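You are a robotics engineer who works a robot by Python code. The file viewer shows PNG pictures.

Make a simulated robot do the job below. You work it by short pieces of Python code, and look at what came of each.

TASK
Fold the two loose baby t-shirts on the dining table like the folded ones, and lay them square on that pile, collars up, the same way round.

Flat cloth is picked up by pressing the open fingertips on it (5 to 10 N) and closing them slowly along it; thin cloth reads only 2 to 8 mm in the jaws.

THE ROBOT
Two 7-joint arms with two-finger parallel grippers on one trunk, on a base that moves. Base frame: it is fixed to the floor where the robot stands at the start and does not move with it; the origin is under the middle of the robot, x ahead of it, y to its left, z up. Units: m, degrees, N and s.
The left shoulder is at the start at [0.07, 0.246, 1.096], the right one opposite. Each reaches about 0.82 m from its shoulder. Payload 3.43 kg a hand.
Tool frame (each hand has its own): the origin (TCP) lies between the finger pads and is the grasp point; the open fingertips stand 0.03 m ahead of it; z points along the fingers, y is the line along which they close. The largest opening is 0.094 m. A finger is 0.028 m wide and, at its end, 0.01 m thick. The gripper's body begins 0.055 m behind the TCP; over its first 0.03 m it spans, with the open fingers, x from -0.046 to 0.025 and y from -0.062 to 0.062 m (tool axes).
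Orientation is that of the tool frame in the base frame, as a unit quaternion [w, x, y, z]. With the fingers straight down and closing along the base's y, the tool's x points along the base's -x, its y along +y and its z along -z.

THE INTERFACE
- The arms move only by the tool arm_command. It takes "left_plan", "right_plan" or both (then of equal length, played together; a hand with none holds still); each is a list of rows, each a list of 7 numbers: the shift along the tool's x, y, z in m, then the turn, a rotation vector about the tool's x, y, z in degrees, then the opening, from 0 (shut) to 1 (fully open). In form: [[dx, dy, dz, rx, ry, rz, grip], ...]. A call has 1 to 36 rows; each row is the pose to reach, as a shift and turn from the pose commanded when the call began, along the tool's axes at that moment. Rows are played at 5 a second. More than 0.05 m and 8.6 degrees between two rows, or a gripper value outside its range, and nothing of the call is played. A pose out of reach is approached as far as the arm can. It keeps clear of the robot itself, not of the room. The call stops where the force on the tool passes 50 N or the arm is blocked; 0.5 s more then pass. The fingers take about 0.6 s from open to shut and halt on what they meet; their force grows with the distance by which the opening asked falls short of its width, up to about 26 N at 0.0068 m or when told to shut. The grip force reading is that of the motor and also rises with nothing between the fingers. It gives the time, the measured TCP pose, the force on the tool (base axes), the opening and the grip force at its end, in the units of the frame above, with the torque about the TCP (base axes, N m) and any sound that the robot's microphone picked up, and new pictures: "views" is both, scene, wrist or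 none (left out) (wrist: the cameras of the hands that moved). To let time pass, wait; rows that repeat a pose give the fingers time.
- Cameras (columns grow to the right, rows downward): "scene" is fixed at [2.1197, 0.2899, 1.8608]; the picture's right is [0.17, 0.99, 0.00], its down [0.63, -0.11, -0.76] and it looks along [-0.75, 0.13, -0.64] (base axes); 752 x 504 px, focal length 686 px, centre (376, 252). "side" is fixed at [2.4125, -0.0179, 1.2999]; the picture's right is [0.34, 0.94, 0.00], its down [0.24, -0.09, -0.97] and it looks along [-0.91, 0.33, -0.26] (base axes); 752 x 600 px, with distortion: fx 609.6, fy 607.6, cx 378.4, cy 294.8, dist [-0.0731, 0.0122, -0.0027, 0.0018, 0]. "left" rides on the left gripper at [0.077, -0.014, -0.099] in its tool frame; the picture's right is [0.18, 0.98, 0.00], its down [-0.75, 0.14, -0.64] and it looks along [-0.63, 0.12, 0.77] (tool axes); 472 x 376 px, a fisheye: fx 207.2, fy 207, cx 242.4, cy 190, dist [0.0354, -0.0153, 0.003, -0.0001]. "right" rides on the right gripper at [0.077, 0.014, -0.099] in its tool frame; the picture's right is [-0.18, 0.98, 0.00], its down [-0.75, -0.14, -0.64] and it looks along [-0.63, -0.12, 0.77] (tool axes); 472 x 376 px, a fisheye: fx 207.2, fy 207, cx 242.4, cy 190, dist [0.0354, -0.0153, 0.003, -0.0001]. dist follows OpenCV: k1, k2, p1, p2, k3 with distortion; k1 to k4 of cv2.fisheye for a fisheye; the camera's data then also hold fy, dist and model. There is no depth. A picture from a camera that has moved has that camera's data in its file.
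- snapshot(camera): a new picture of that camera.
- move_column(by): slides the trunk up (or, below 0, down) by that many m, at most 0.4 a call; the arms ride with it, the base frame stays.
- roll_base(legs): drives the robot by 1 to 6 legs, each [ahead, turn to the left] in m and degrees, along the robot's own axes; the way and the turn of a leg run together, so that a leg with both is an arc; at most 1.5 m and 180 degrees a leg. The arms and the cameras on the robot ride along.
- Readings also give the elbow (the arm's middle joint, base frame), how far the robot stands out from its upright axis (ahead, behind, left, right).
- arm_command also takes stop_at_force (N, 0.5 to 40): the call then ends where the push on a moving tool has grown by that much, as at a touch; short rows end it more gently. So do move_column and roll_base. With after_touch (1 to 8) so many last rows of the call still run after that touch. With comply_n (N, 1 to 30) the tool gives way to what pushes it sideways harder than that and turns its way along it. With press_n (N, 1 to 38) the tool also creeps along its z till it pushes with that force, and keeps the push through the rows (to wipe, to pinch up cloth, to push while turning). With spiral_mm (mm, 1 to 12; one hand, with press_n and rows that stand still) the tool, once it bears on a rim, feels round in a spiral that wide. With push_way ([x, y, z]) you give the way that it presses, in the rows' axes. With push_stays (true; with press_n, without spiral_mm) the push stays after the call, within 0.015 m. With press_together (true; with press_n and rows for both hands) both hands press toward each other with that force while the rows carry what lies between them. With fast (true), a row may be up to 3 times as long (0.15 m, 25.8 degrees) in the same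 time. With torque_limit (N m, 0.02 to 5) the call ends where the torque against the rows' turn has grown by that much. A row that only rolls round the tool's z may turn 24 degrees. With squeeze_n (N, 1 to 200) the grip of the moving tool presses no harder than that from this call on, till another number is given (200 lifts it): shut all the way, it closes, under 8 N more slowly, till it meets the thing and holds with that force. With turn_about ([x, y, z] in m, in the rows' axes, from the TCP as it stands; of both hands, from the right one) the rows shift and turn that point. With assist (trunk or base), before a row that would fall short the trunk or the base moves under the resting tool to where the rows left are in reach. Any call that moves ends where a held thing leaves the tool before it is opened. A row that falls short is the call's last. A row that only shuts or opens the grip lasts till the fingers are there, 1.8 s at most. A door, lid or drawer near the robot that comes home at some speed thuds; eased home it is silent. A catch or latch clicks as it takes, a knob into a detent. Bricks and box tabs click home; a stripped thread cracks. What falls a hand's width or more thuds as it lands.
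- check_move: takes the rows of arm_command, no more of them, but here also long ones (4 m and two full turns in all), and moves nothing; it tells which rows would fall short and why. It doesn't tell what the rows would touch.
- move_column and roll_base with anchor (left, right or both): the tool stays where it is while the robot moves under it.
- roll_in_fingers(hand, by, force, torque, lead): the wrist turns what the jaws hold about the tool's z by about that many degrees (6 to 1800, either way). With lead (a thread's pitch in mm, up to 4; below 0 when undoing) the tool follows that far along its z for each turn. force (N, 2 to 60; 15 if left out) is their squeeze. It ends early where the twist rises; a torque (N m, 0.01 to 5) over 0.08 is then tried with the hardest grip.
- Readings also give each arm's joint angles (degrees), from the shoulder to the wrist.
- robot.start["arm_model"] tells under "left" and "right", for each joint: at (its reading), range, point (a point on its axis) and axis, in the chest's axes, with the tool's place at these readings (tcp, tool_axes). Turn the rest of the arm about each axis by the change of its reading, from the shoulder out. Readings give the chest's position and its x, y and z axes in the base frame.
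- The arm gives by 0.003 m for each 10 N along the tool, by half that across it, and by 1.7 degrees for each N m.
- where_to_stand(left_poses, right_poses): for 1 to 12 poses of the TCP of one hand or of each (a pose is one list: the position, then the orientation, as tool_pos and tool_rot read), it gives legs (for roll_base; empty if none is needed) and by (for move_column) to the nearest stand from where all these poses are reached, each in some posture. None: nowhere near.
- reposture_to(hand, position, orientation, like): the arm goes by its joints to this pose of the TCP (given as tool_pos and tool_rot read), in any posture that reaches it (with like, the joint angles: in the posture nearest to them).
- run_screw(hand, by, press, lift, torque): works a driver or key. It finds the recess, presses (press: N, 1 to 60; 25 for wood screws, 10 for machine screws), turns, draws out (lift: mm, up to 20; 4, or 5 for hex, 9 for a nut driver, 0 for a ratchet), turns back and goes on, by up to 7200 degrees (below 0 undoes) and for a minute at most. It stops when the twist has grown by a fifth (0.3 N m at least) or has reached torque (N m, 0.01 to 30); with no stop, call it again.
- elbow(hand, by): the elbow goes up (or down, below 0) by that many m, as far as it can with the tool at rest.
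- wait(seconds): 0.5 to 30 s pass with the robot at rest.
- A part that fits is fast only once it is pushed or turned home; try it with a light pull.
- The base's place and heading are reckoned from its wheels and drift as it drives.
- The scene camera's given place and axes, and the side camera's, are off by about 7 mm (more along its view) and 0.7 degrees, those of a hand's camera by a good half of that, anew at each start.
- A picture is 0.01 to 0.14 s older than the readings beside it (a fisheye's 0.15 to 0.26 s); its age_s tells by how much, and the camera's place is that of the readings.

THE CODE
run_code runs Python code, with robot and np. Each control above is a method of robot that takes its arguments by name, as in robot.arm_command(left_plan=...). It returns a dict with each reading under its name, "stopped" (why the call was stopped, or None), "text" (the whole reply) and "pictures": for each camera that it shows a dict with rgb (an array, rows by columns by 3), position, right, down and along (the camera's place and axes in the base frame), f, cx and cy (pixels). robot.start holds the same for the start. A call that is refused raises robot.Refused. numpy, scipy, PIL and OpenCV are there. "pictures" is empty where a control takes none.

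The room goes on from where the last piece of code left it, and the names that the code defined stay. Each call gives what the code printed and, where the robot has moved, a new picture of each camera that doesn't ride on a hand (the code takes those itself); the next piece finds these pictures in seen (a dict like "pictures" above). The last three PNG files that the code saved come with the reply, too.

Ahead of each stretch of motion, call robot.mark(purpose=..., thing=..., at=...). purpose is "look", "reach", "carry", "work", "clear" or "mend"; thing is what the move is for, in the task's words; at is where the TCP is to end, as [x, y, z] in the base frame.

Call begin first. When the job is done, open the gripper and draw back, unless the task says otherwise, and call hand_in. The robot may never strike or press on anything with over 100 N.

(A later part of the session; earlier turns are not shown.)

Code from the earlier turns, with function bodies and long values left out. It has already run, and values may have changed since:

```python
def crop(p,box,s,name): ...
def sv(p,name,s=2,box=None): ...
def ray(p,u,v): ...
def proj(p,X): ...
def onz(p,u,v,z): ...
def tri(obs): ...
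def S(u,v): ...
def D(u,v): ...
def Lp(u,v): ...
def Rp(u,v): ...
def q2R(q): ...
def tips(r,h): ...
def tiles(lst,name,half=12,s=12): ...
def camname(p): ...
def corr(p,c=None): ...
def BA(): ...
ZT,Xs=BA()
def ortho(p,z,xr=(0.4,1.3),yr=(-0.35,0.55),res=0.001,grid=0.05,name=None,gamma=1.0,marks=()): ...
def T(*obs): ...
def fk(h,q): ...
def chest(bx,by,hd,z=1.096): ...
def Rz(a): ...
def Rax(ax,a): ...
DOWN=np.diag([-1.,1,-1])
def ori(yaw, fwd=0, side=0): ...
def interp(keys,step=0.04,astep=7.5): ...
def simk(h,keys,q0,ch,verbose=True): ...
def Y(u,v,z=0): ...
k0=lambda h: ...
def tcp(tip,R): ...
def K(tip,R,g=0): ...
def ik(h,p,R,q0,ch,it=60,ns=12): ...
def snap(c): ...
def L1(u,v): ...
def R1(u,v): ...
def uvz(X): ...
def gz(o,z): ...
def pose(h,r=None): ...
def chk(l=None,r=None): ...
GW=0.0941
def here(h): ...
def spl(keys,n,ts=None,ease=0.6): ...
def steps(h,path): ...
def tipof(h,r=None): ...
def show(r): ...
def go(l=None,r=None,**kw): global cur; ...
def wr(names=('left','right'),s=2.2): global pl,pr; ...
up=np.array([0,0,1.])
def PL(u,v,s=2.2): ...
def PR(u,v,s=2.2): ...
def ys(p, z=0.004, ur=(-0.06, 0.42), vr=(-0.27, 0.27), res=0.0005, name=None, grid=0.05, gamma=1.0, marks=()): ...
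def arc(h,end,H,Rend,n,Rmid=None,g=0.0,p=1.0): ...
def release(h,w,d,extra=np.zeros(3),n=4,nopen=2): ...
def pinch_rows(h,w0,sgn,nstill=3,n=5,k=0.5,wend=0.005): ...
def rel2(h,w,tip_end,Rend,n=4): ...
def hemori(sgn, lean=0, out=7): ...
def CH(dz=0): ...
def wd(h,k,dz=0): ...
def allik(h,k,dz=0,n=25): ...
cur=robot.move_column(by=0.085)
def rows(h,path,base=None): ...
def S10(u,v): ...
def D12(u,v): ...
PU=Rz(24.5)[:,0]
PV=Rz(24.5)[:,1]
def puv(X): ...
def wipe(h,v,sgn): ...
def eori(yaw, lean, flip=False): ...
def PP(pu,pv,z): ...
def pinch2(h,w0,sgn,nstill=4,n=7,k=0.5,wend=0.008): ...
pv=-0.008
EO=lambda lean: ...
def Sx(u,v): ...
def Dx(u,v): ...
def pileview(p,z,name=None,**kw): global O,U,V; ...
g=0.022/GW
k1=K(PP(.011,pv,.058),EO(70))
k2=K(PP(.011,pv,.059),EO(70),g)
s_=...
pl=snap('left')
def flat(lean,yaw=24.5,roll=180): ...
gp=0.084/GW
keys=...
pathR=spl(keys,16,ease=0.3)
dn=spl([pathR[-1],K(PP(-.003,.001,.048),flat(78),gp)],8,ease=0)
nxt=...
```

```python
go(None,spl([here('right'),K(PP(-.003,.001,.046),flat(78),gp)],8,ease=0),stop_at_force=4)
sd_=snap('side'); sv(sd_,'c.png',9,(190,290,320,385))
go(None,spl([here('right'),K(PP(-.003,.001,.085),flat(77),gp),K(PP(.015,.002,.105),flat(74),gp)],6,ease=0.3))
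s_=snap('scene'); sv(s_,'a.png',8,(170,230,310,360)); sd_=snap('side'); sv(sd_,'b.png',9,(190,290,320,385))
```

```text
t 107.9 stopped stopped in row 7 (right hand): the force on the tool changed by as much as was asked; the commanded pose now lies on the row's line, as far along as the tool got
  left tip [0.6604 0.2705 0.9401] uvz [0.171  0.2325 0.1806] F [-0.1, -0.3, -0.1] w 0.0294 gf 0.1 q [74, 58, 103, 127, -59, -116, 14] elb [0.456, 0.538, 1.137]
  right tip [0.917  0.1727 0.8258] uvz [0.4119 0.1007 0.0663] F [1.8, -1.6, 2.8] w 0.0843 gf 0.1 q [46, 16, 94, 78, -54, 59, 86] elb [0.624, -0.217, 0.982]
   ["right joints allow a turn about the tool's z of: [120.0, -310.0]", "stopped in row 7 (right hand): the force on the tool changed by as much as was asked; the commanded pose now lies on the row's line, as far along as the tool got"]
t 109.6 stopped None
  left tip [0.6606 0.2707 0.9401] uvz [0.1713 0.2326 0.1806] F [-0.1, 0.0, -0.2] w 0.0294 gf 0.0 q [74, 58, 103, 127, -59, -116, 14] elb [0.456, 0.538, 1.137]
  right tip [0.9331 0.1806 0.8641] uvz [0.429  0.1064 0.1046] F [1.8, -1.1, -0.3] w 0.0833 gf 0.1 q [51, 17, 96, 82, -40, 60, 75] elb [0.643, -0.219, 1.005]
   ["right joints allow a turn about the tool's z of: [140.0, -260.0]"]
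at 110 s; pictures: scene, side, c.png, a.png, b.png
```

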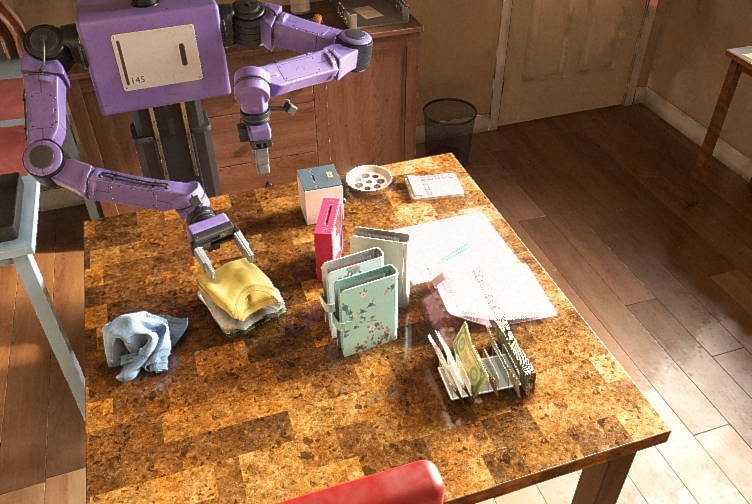

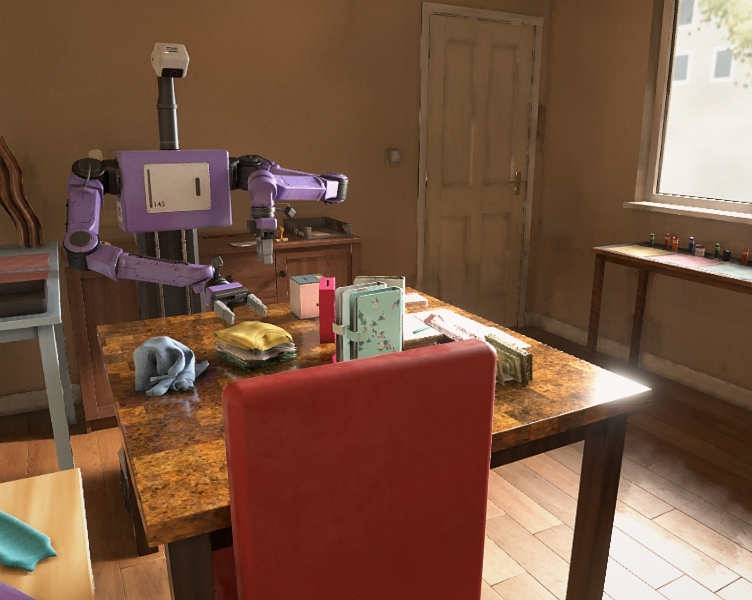

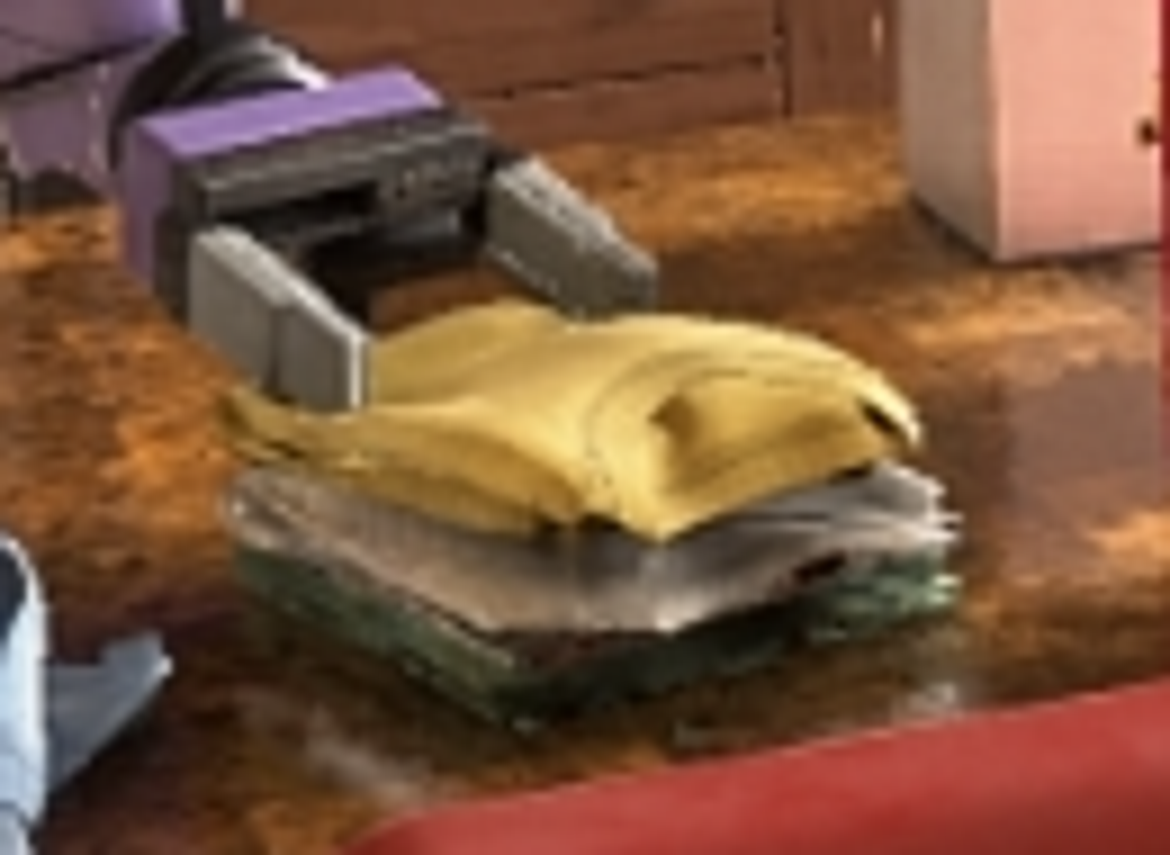

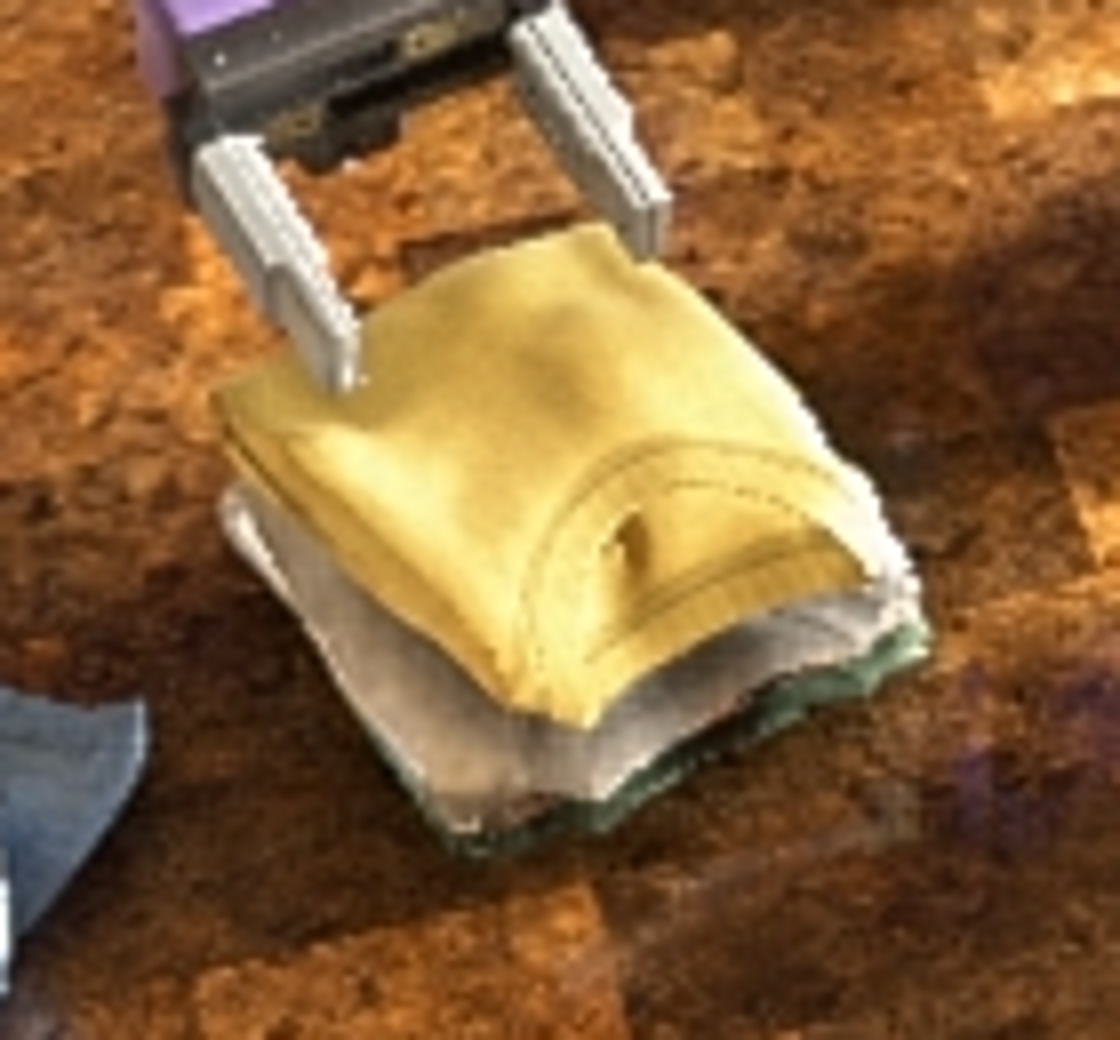

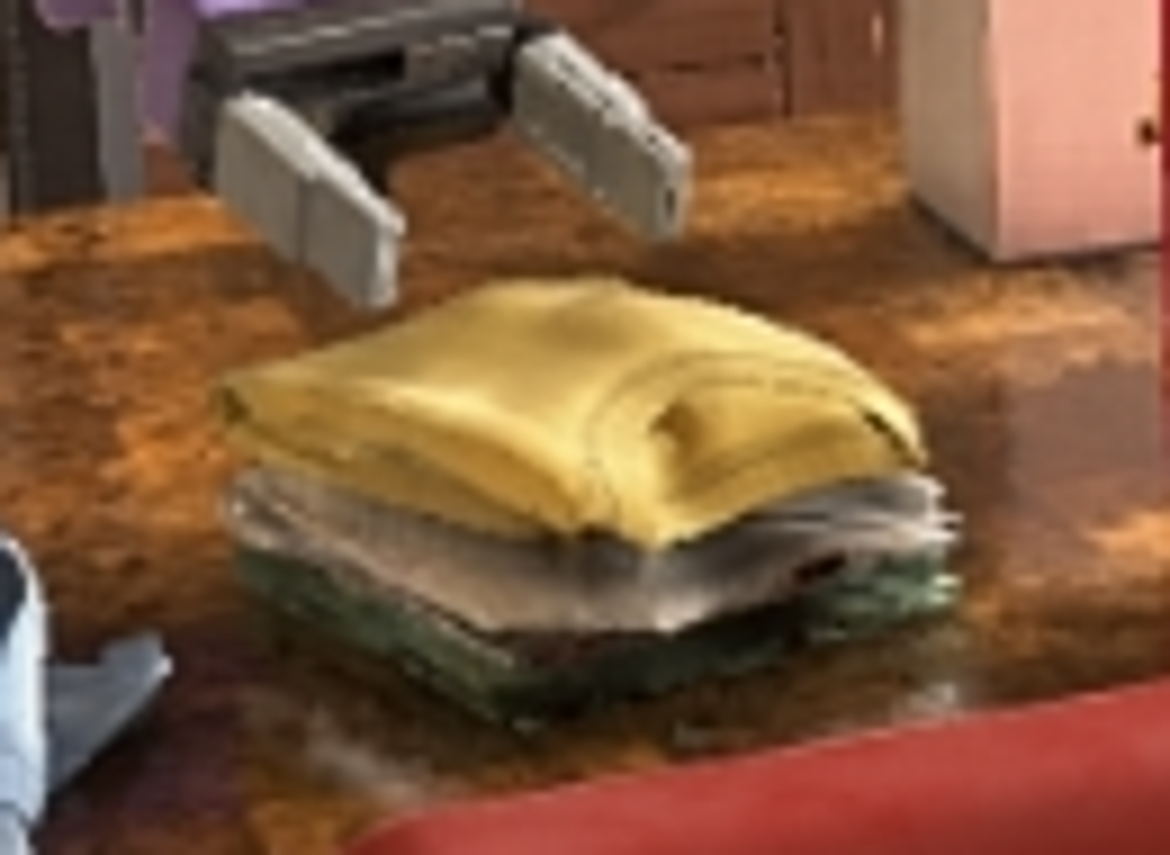

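```python
go(None,spl([here('right'),K(PP(.055,.005,.103),flat(70),gp),K(PP(.072,.006,.085),flat(68),gp)],7,ease=0.3))
go(None,spl([here('right'),K(PP(.072,.006,.045),flat(68),gp)],6,ease=0),stop_at_force=4)
s_=snap('scene'); sv(s_,'c.png',8,(170,230,310,360))
robot.mark(purpose='mend',thing='slide the pile back to where it stood',at=list(pose('right')[0]+0.035*PU))
p,R=pose('right'); go(None,spl([here('right'),(p+0.014*PU-0.002*PV-0.0005*up,R,gp)],4,ease=0.3))
s_=snap('scene'); sv(s_,'a.png',8,(170,230,310,360)); sd_=snap('side'); sv(sd_,'b.png',9,(190,290,320,385))
```

```text
t 111.5 stopped None
  left tip [0.6606 0.2705 0.9402] uvz [0.1712 0.2324 0.1807] F [0.1, 0.0, 0.1] w 0.0294 gf 0.1 q [74, 58, 103, 127, -59, -116, 14] elb [0.456, 0.538, 1.137]
  right tip [0.9828 0.2075 0.8443] uvz [0.4819 0.1262 0.0848] F [1.6, -1.0, 0.4] w 0.0833 gf 0.0 q [56, 6, 97, 62, -26, 49, 73] elb [0.65, -0.164, 1.019]
   ["right joints allow a turn about the tool's z of: [140.0, -310.0]"]
t 113.3 stopped stopped in row 5 (right hand): the force on the tool changed by as much as was asked; the commanded pose now lies on the row's line, as far along as the tool got
  left tip [0.6605 0.2706 0.94  ] uvz [0.1711 0.2326 0.1805] F [0.1, 0.1, -0.2] w 0.0294 gf 0.1 q [74, 58, 103, 127, -59, -116, 14] elb [0.456, 0.538, 1.137]
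  right tip [0.9831 0.2089 0.8241] uvz [0.4823 0.1276 0.0646] F [1.6, -1.4, 3.6] w 0.0833 gf 0.0 q [53, 4, 98, 57, -30, 46, 76] elb [0.642, -0.154, 1.011]
   ["right joints allow a turn about the tool's z of: [130.0, -310.0]", "stopped in row 5 (right hand): the force on the tool changed by as much as was asked; the commanded pose now lies on the row's line, as far along as the tool got"]
t 114.6 stopped None
  left tip [0.6601 0.2707 0.9404] uvz [0.1708 0.2327 0.1809] F [-0.2, 0.2, -0.3] w 0.0294 gf 0.0 q [74, 58, 103, 127, -59, -116, 14] elb [0.456, 0.538, 1.137]
  right tip [0.9957 0.2121 0.8237] uvz [0.4952 0.1291 0.0642] F [-0.5, -1.3, 3.0] w 0.0833 gf 0.0 q [54, 2, 98, 52, -29, 42, 76] elb [0.642, -0.141, 1.015]
   ["right joints allow a turn about the tool's z of: [130.0, -310.0]"]
at 115 s; pictures: scene, side, c.png, a.png, b.png
```

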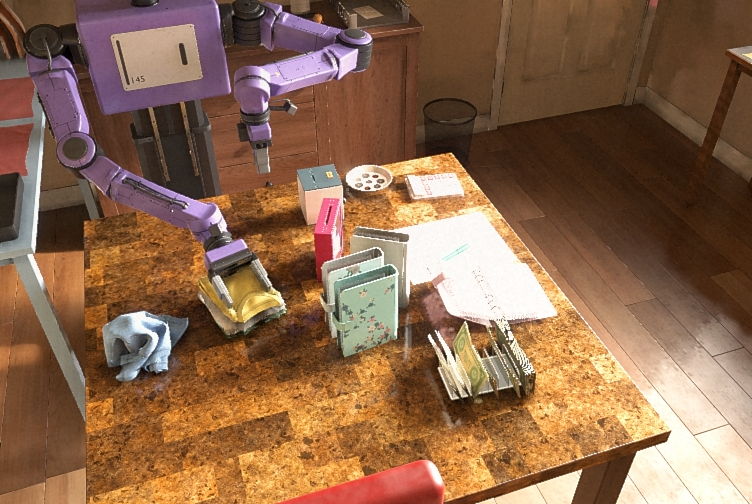

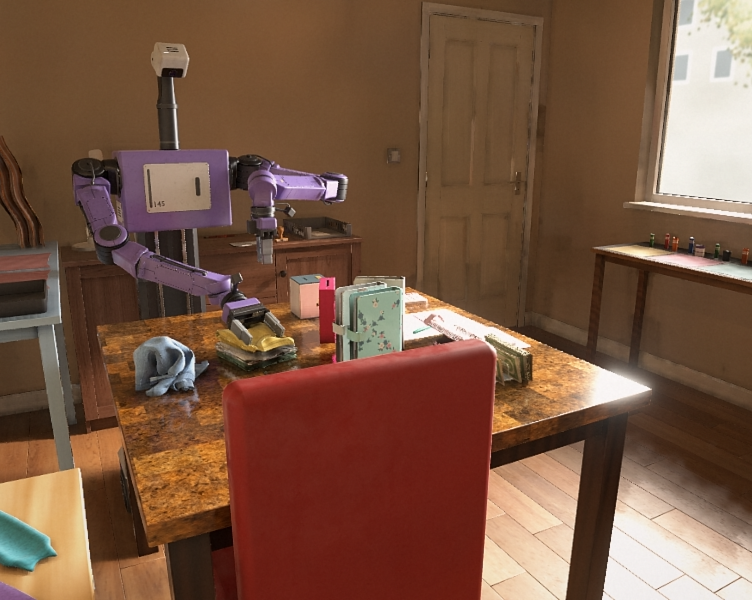

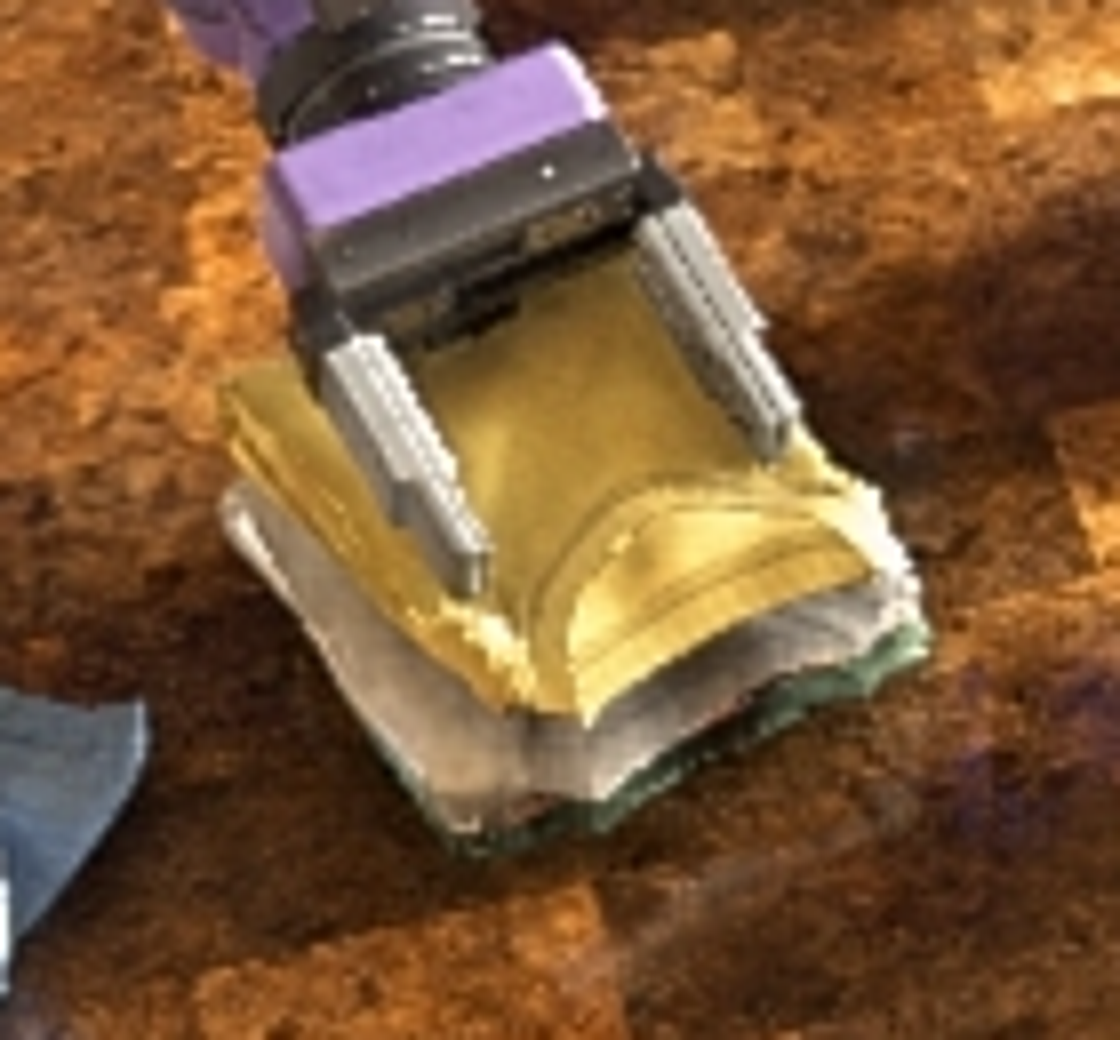

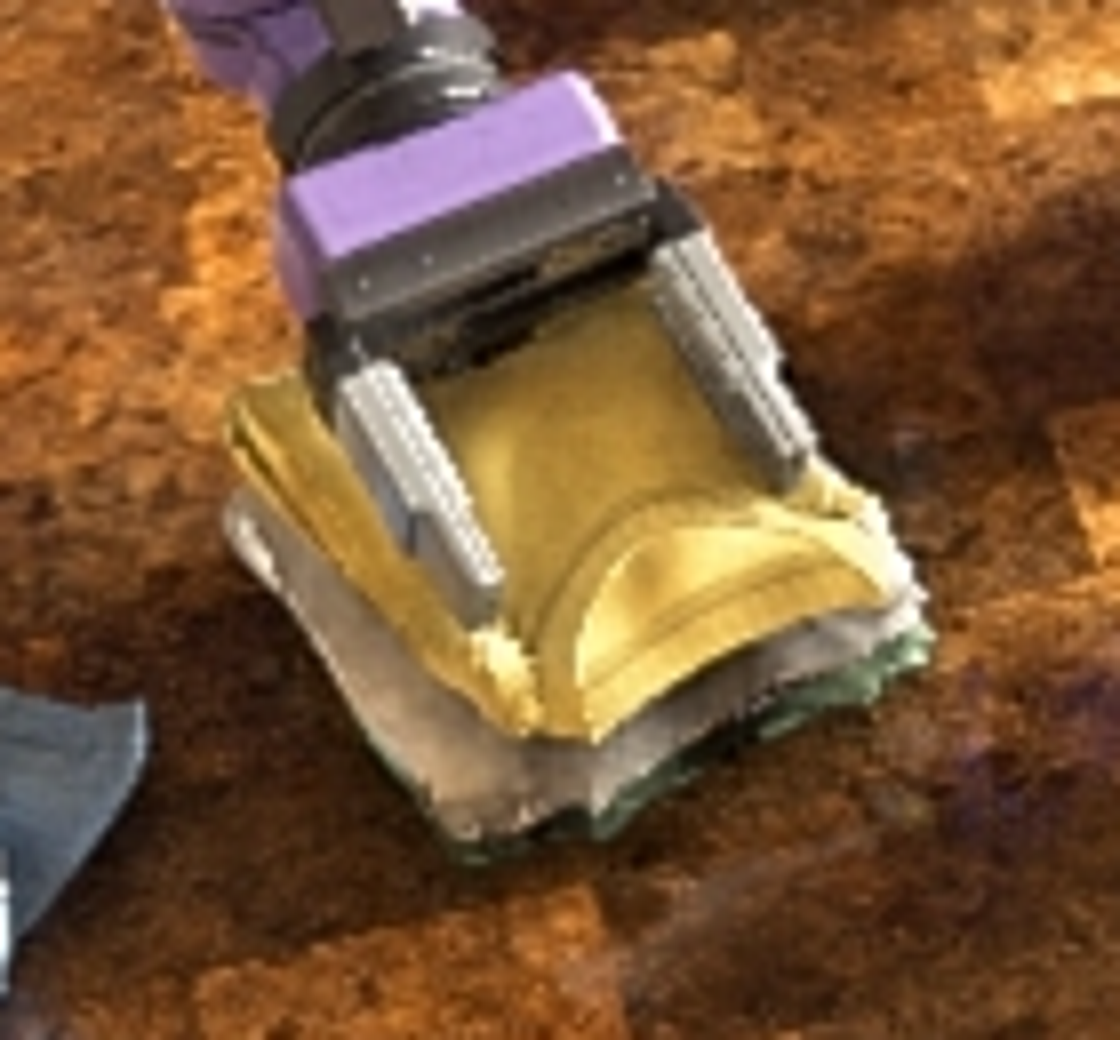

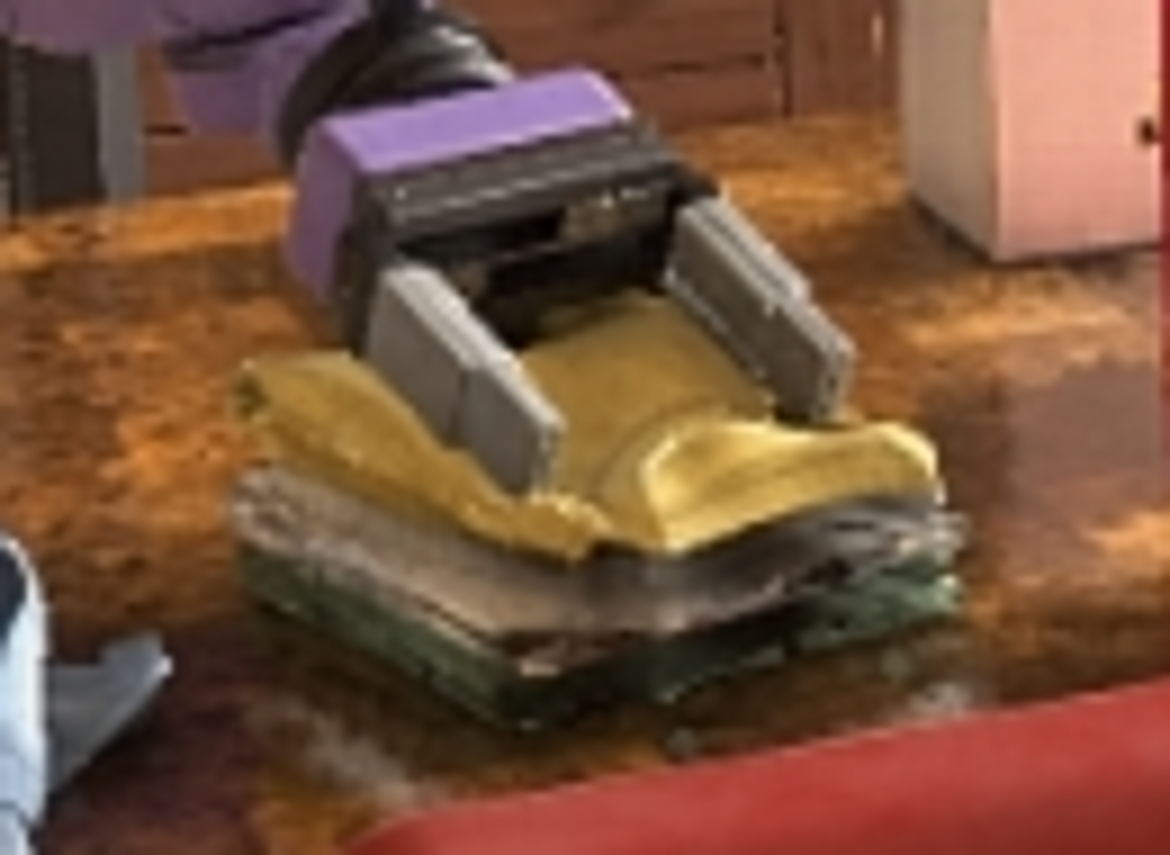

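```python
t=puv(tipof('right')); print(t)
keys=[here('right'),K(PP(t[0],t[1],.10),flat(68),gp),K(PP(.02,.003,.115),flat(68),gp),K(PP(-.06,.002,.10),flat(66),gp),K(PP(-.072,.002,.05),flat(65),gp),K(PP(-.066,.002,.019),flat(64),gp)]
pathR=spl(keys,18,ease=0.4); print(steps('right',pathR))
if 'every row' in chk(None,pathR+[K(PP(-.01,0,.018),flat(64),gp)]):
    go(None,pathR); wr(('right',))
    s_=snap('scene'); sv(s_,'a.png',8,(170,230,310,360)); sd_=snap('side'); sv(sd_,'b.png',9,(190,290,320,385))
```

```text
[0.085  0.0042 0.0642]
(np.float64(0.024), np.float64(0.5))
every row is in reach
t 118.8 stopped None
  left tip [0.6607 0.2707 0.9401] uvz [0.1714 0.2326 0.1806] F [0.0, 0.1, -0.2] w 0.0294 gf 0.0 q [74, 58, 103, 127, -59, -116, 14] elb [0.456, 0.538, 1.137]
  right tip [0.8605 0.1469 0.7771] uvz [0.3525 0.0828 0.0176] F [1.2, -0.9, 0.3] w 0.0833 gf 0.0 q [46, 22, 89, 89, -39, 65, 75] elb [0.624, -0.247, 0.986]
   ["right joints allow a turn about the tool's z of: [140.0, -310.0]"]
at 119 s; pictures: scene, side, r.png, a.png, b.png
```

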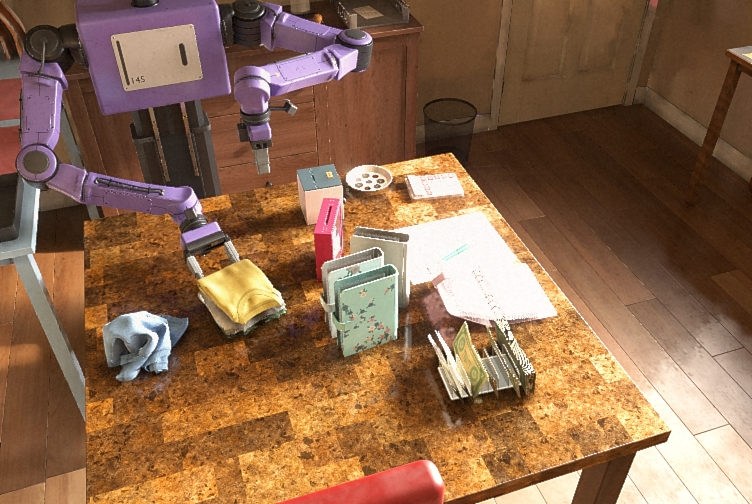

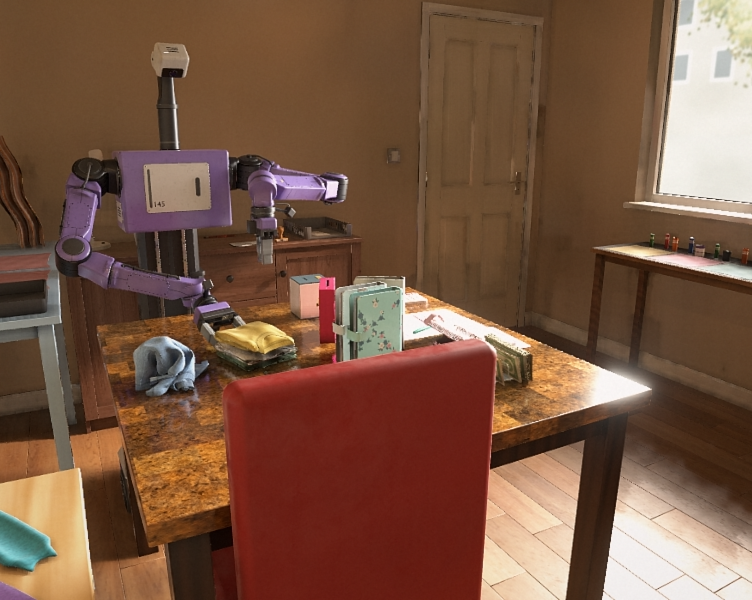

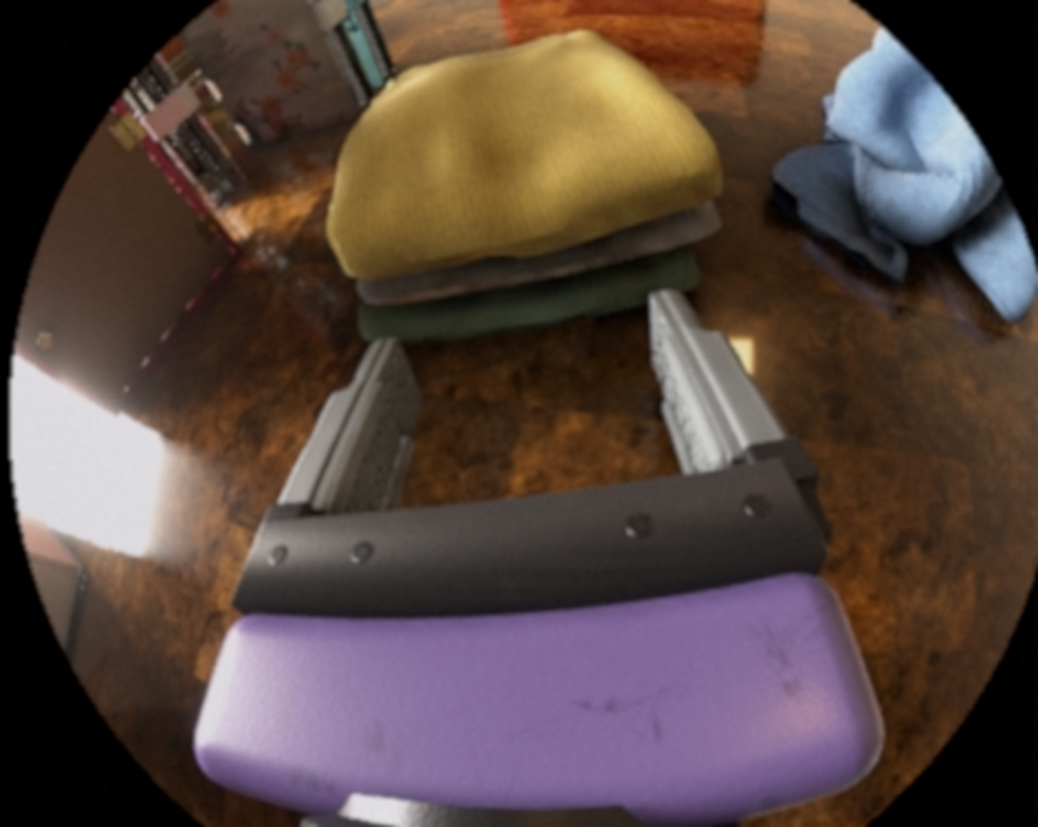

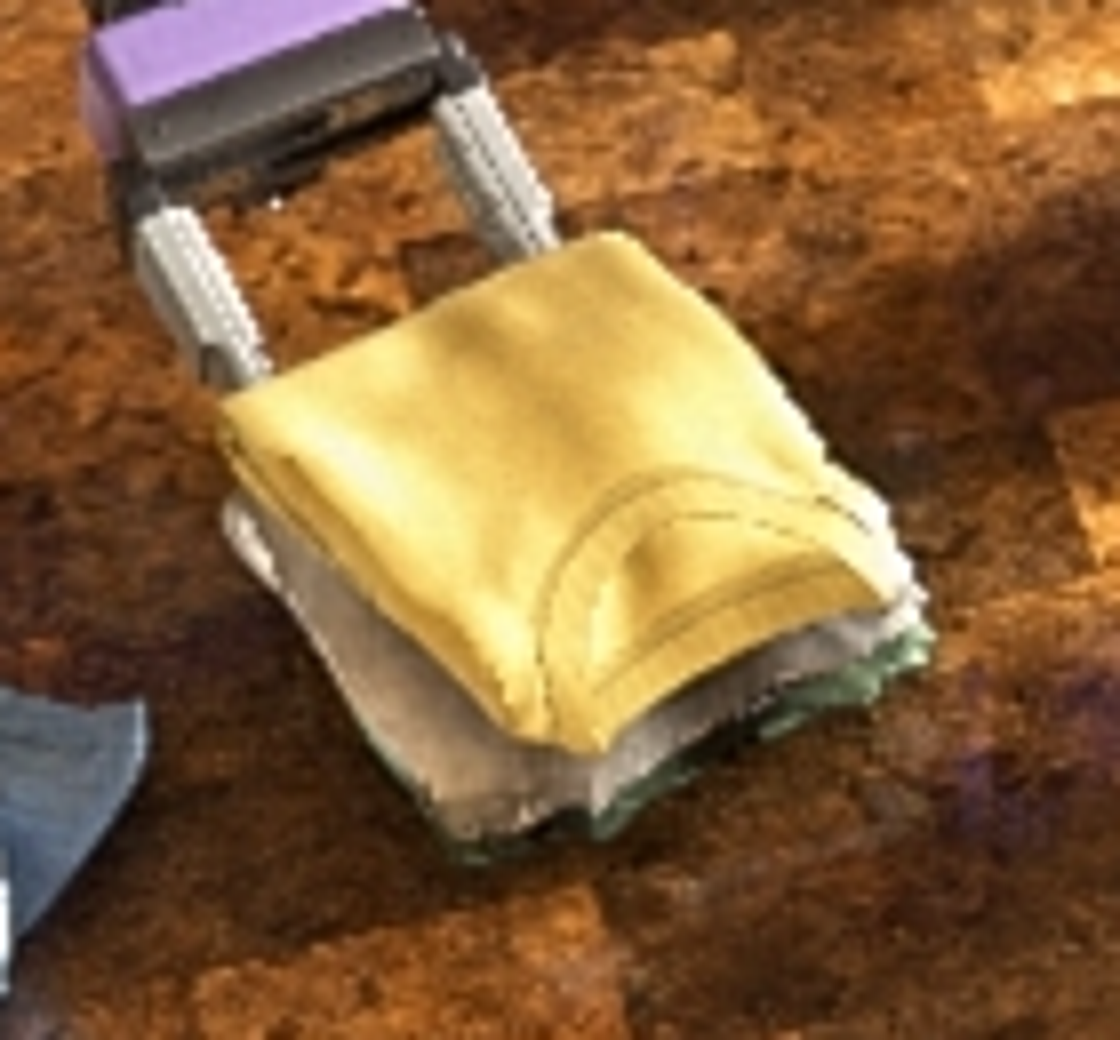

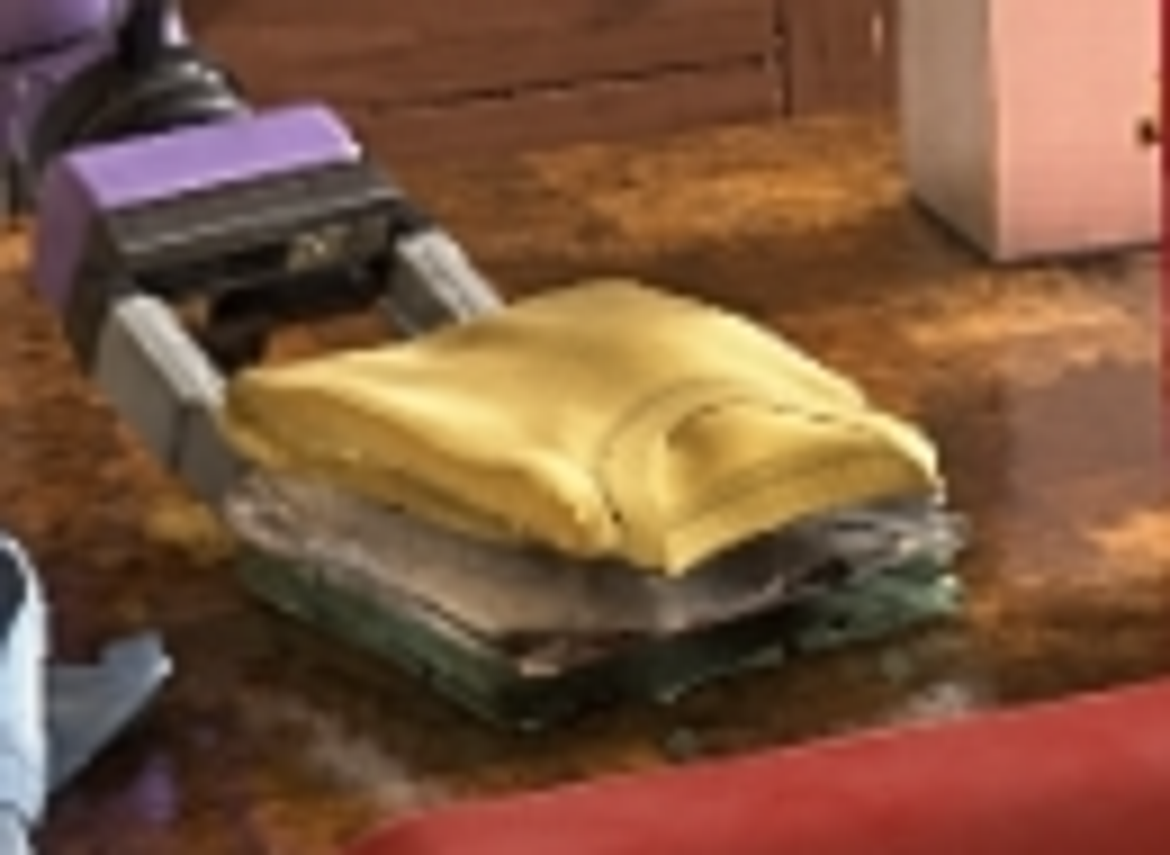

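```python
prB=[pr]
go(None,spl([here('right'),K(PP(-.016,-.002,.0185),flat(64),gp)],10,ease=0.5),stop_at_force=8)
go(None,spl([here('right'),K(PP(-.04,-.002,.022),flat(64),gp),K(PP(-.06,-.01,.06),flat(60),gp)],6,ease=0.3))
wr(('right',)); prB.append(pr)
s_=snap('scene'); sv(s_,'a.png',8,(170,230,310,360)); sd_=snap('side'); sv(sd_,'b.png',9,(190,290,320,385))
```

```text
t 121.6 stopped None
  left tip [0.6599 0.2705 0.9404] uvz [0.1706 0.2325 0.1809] F [0.1, -0.1, -0.1] w 0.0294 gf 0.1 q [73, 58, 103, 127, -59, -116, 14] elb [0.4559, 0.538, 1.138]
  right tip [0.9055 0.165  0.7795] uvz [0.3995 0.0946 0.02  ] F [-0.9, -1.7, 4.4] w 0.0833 gf 0.0 q [48, 16, 92, 78, -33, 57, 75] elb [0.632, -0.218, 0.992]
   ["right joints allow a turn about the tool's z of: [140.0, -320.0]"]
t 123.5 stopped None
  left tip [0.6605 0.2706 0.9401] uvz [0.1711 0.2326 0.1806] F [0.1, -0.2, 0.0] w 0.0294 gf 0.1 q [74, 58, 103, 127, -59, -116, 14] elb [0.456, 0.538, 1.137]
  right tip [0.8702 0.139  0.8188] uvz [0.361  0.0737 0.0593] F [1.4, -0.8, -0.3] w 0.0833 gf 0.0 q [51, 25, 92, 96, -27, 68, 65] elb [0.639, -0.261, 1.009]
   ["right joints allow a turn about the tool's z of: [160.0, -250.0]"]
at 124 s; pictures: scene, side, r.png, a.png, b.png
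```

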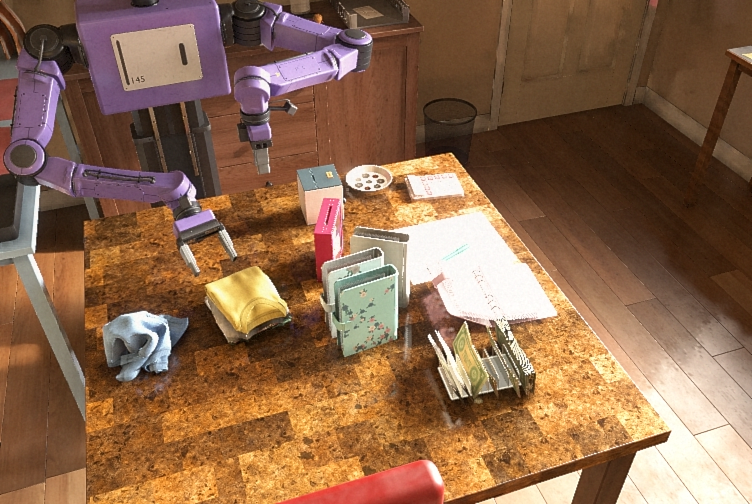

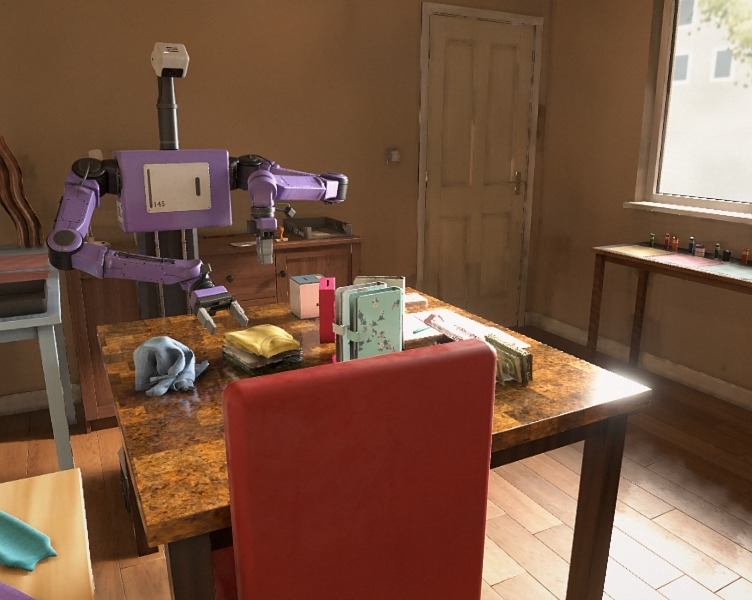

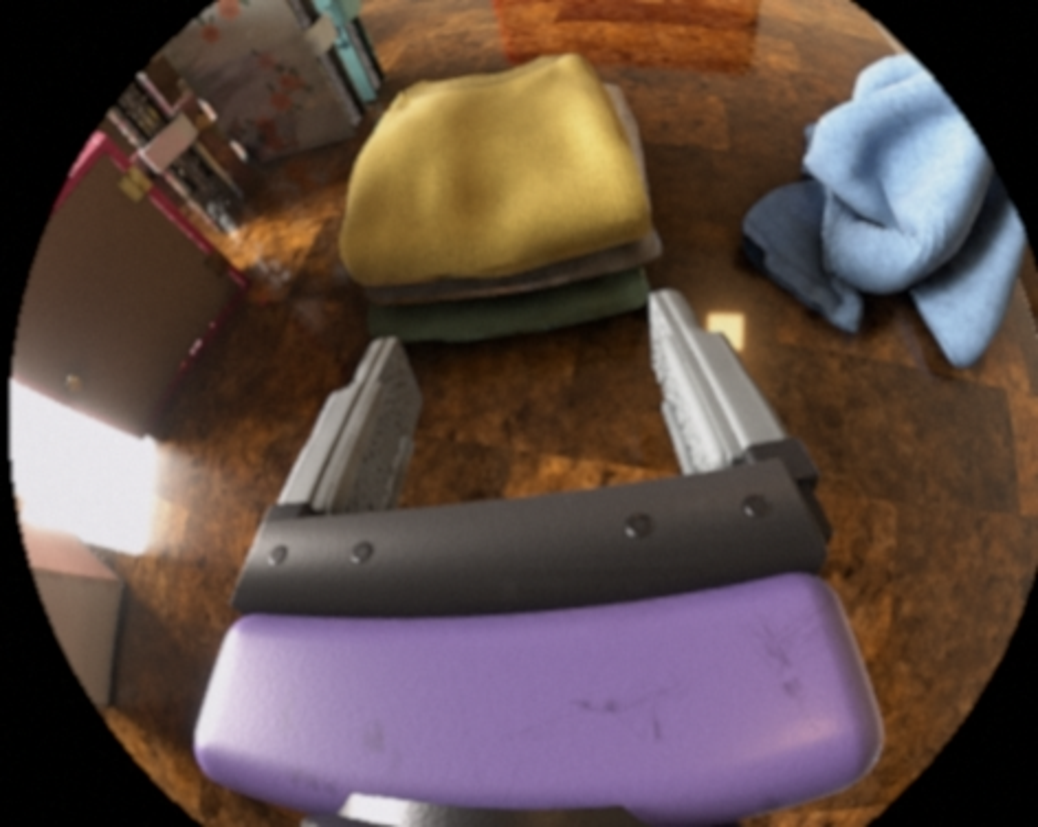

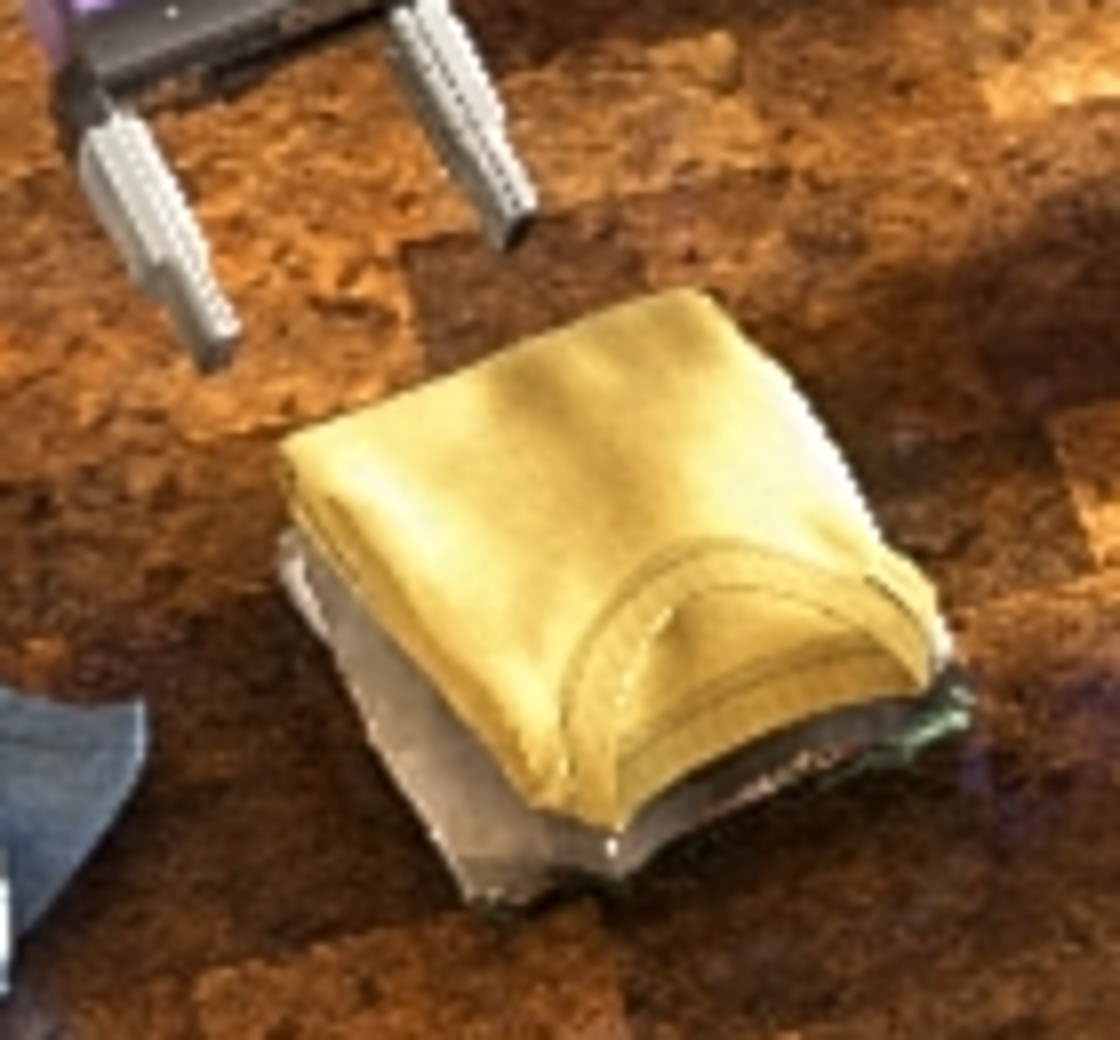

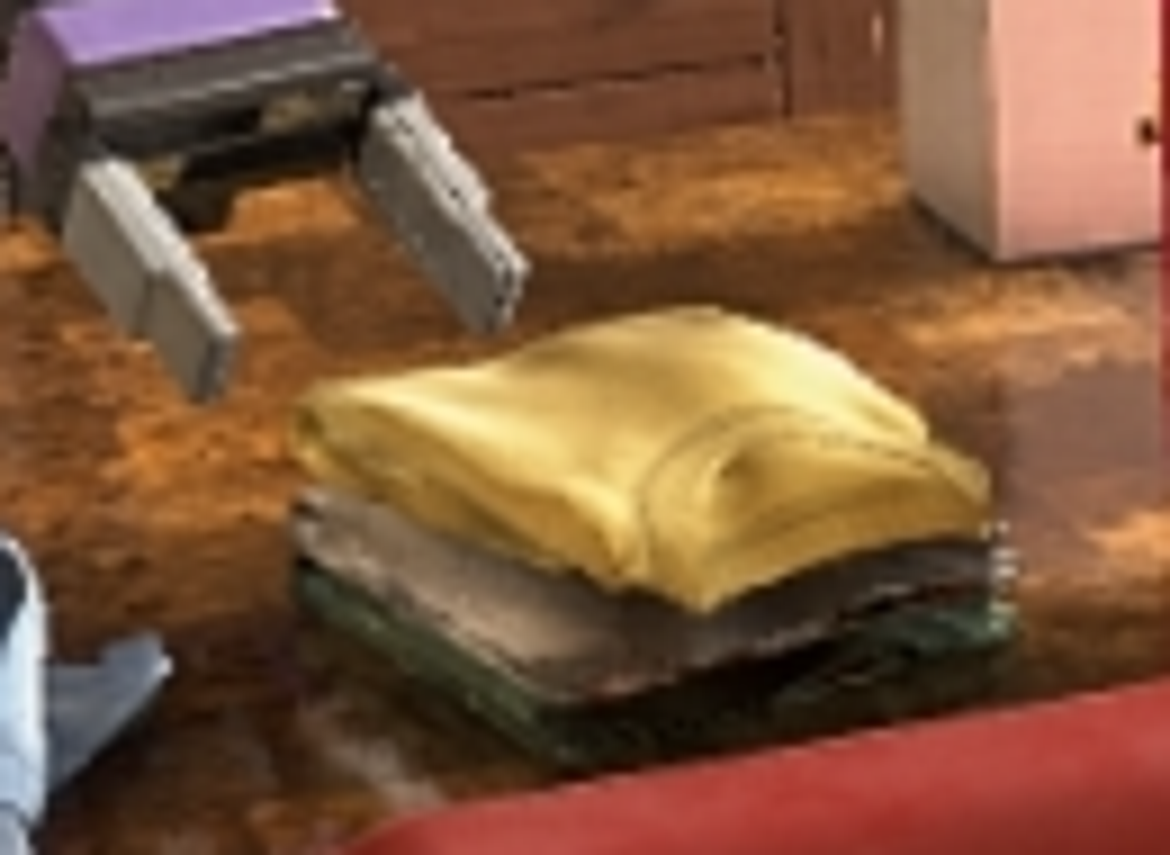

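```python
def Sx(u,v): return (s_,170+u/8,230+v/8)
def Dx(u,v): return (sd_,190+u/9,290+v/9)
for n,a,b in [('collarR',(613,830),(703,613)),('collarL',(922,692),(985,538)),('shR',(530,800),(612,588)),('topL',(700,290),(712,308)),('topR',(280,447),(305,395)),('beige shR',(465,895),(530,690)),('beige nr',(278,570),(293,520)),('green fr',(490,915),(570,765)),('green fl',(970,718),(1015,635))]:
    X,e=T(Sx(*a),Dx(*b)); print(n,puv(X),e)
for n,o,z in [('green nl',PR(368,325),0.008),('green nr',PR(648,290),0.008),('beige nl',PR(362,292),0.027),('beige nr',PR(662,245),0.027),('yellow nl',PR(342,262),0.05),('yellow nr',PR(652,222),0.05)]: print(n,puv(gz(o,ZT+z)))
sv(pr,'r.png',7,(325,15,472,175)); sv(sd_,'b.png',12,(125,328,215,402))
ortho(s_,ZT+0.02,xr=(0.88,1.2),yr=(-0.17,0.13),res=0.0003,name='o.png',gamma=1.2);
```

```text
collarR [ 0.1551 -0.0427  0.0423] [0.0007, 0.0007]
collarL [0.1537 0.0506 0.039 ] [0.0004, 0.0004]
shR [ 0.1374 -0.0579  0.0481] [0.0003, 0.0003]
topL [-0.0017  0.0691  0.0653] [0.0016, 0.0016]
topR [-0.011  -0.0591  0.0653] [0.0009, 0.0009]
beige shR [ 0.1358 -0.0814  0.0252] [0.0012, 0.0012]
beige nr [ 0.0017 -0.0718  0.0348] [0.0001, 0.0001]
green fr [ 0.1266 -0.0693 -0.0002] [0.0027, 0.0027]
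green fl [0.1352 0.0729 0.0003] [0.0001, 0.0001]
green nl [0.0016 0.0826 0.008 ]
green nr [-0.0064 -0.0646  0.008 ]
beige nl [0.0093 0.0772 0.027 ]
beige nr [ 0.0054 -0.0729  0.027 ]
yellow nl [0.0113 0.0767 0.05  ]
yellow nr [-0.0004 -0.0653  0.05  ]
at 124 s; pictures: r.png, b.png, o.png
```

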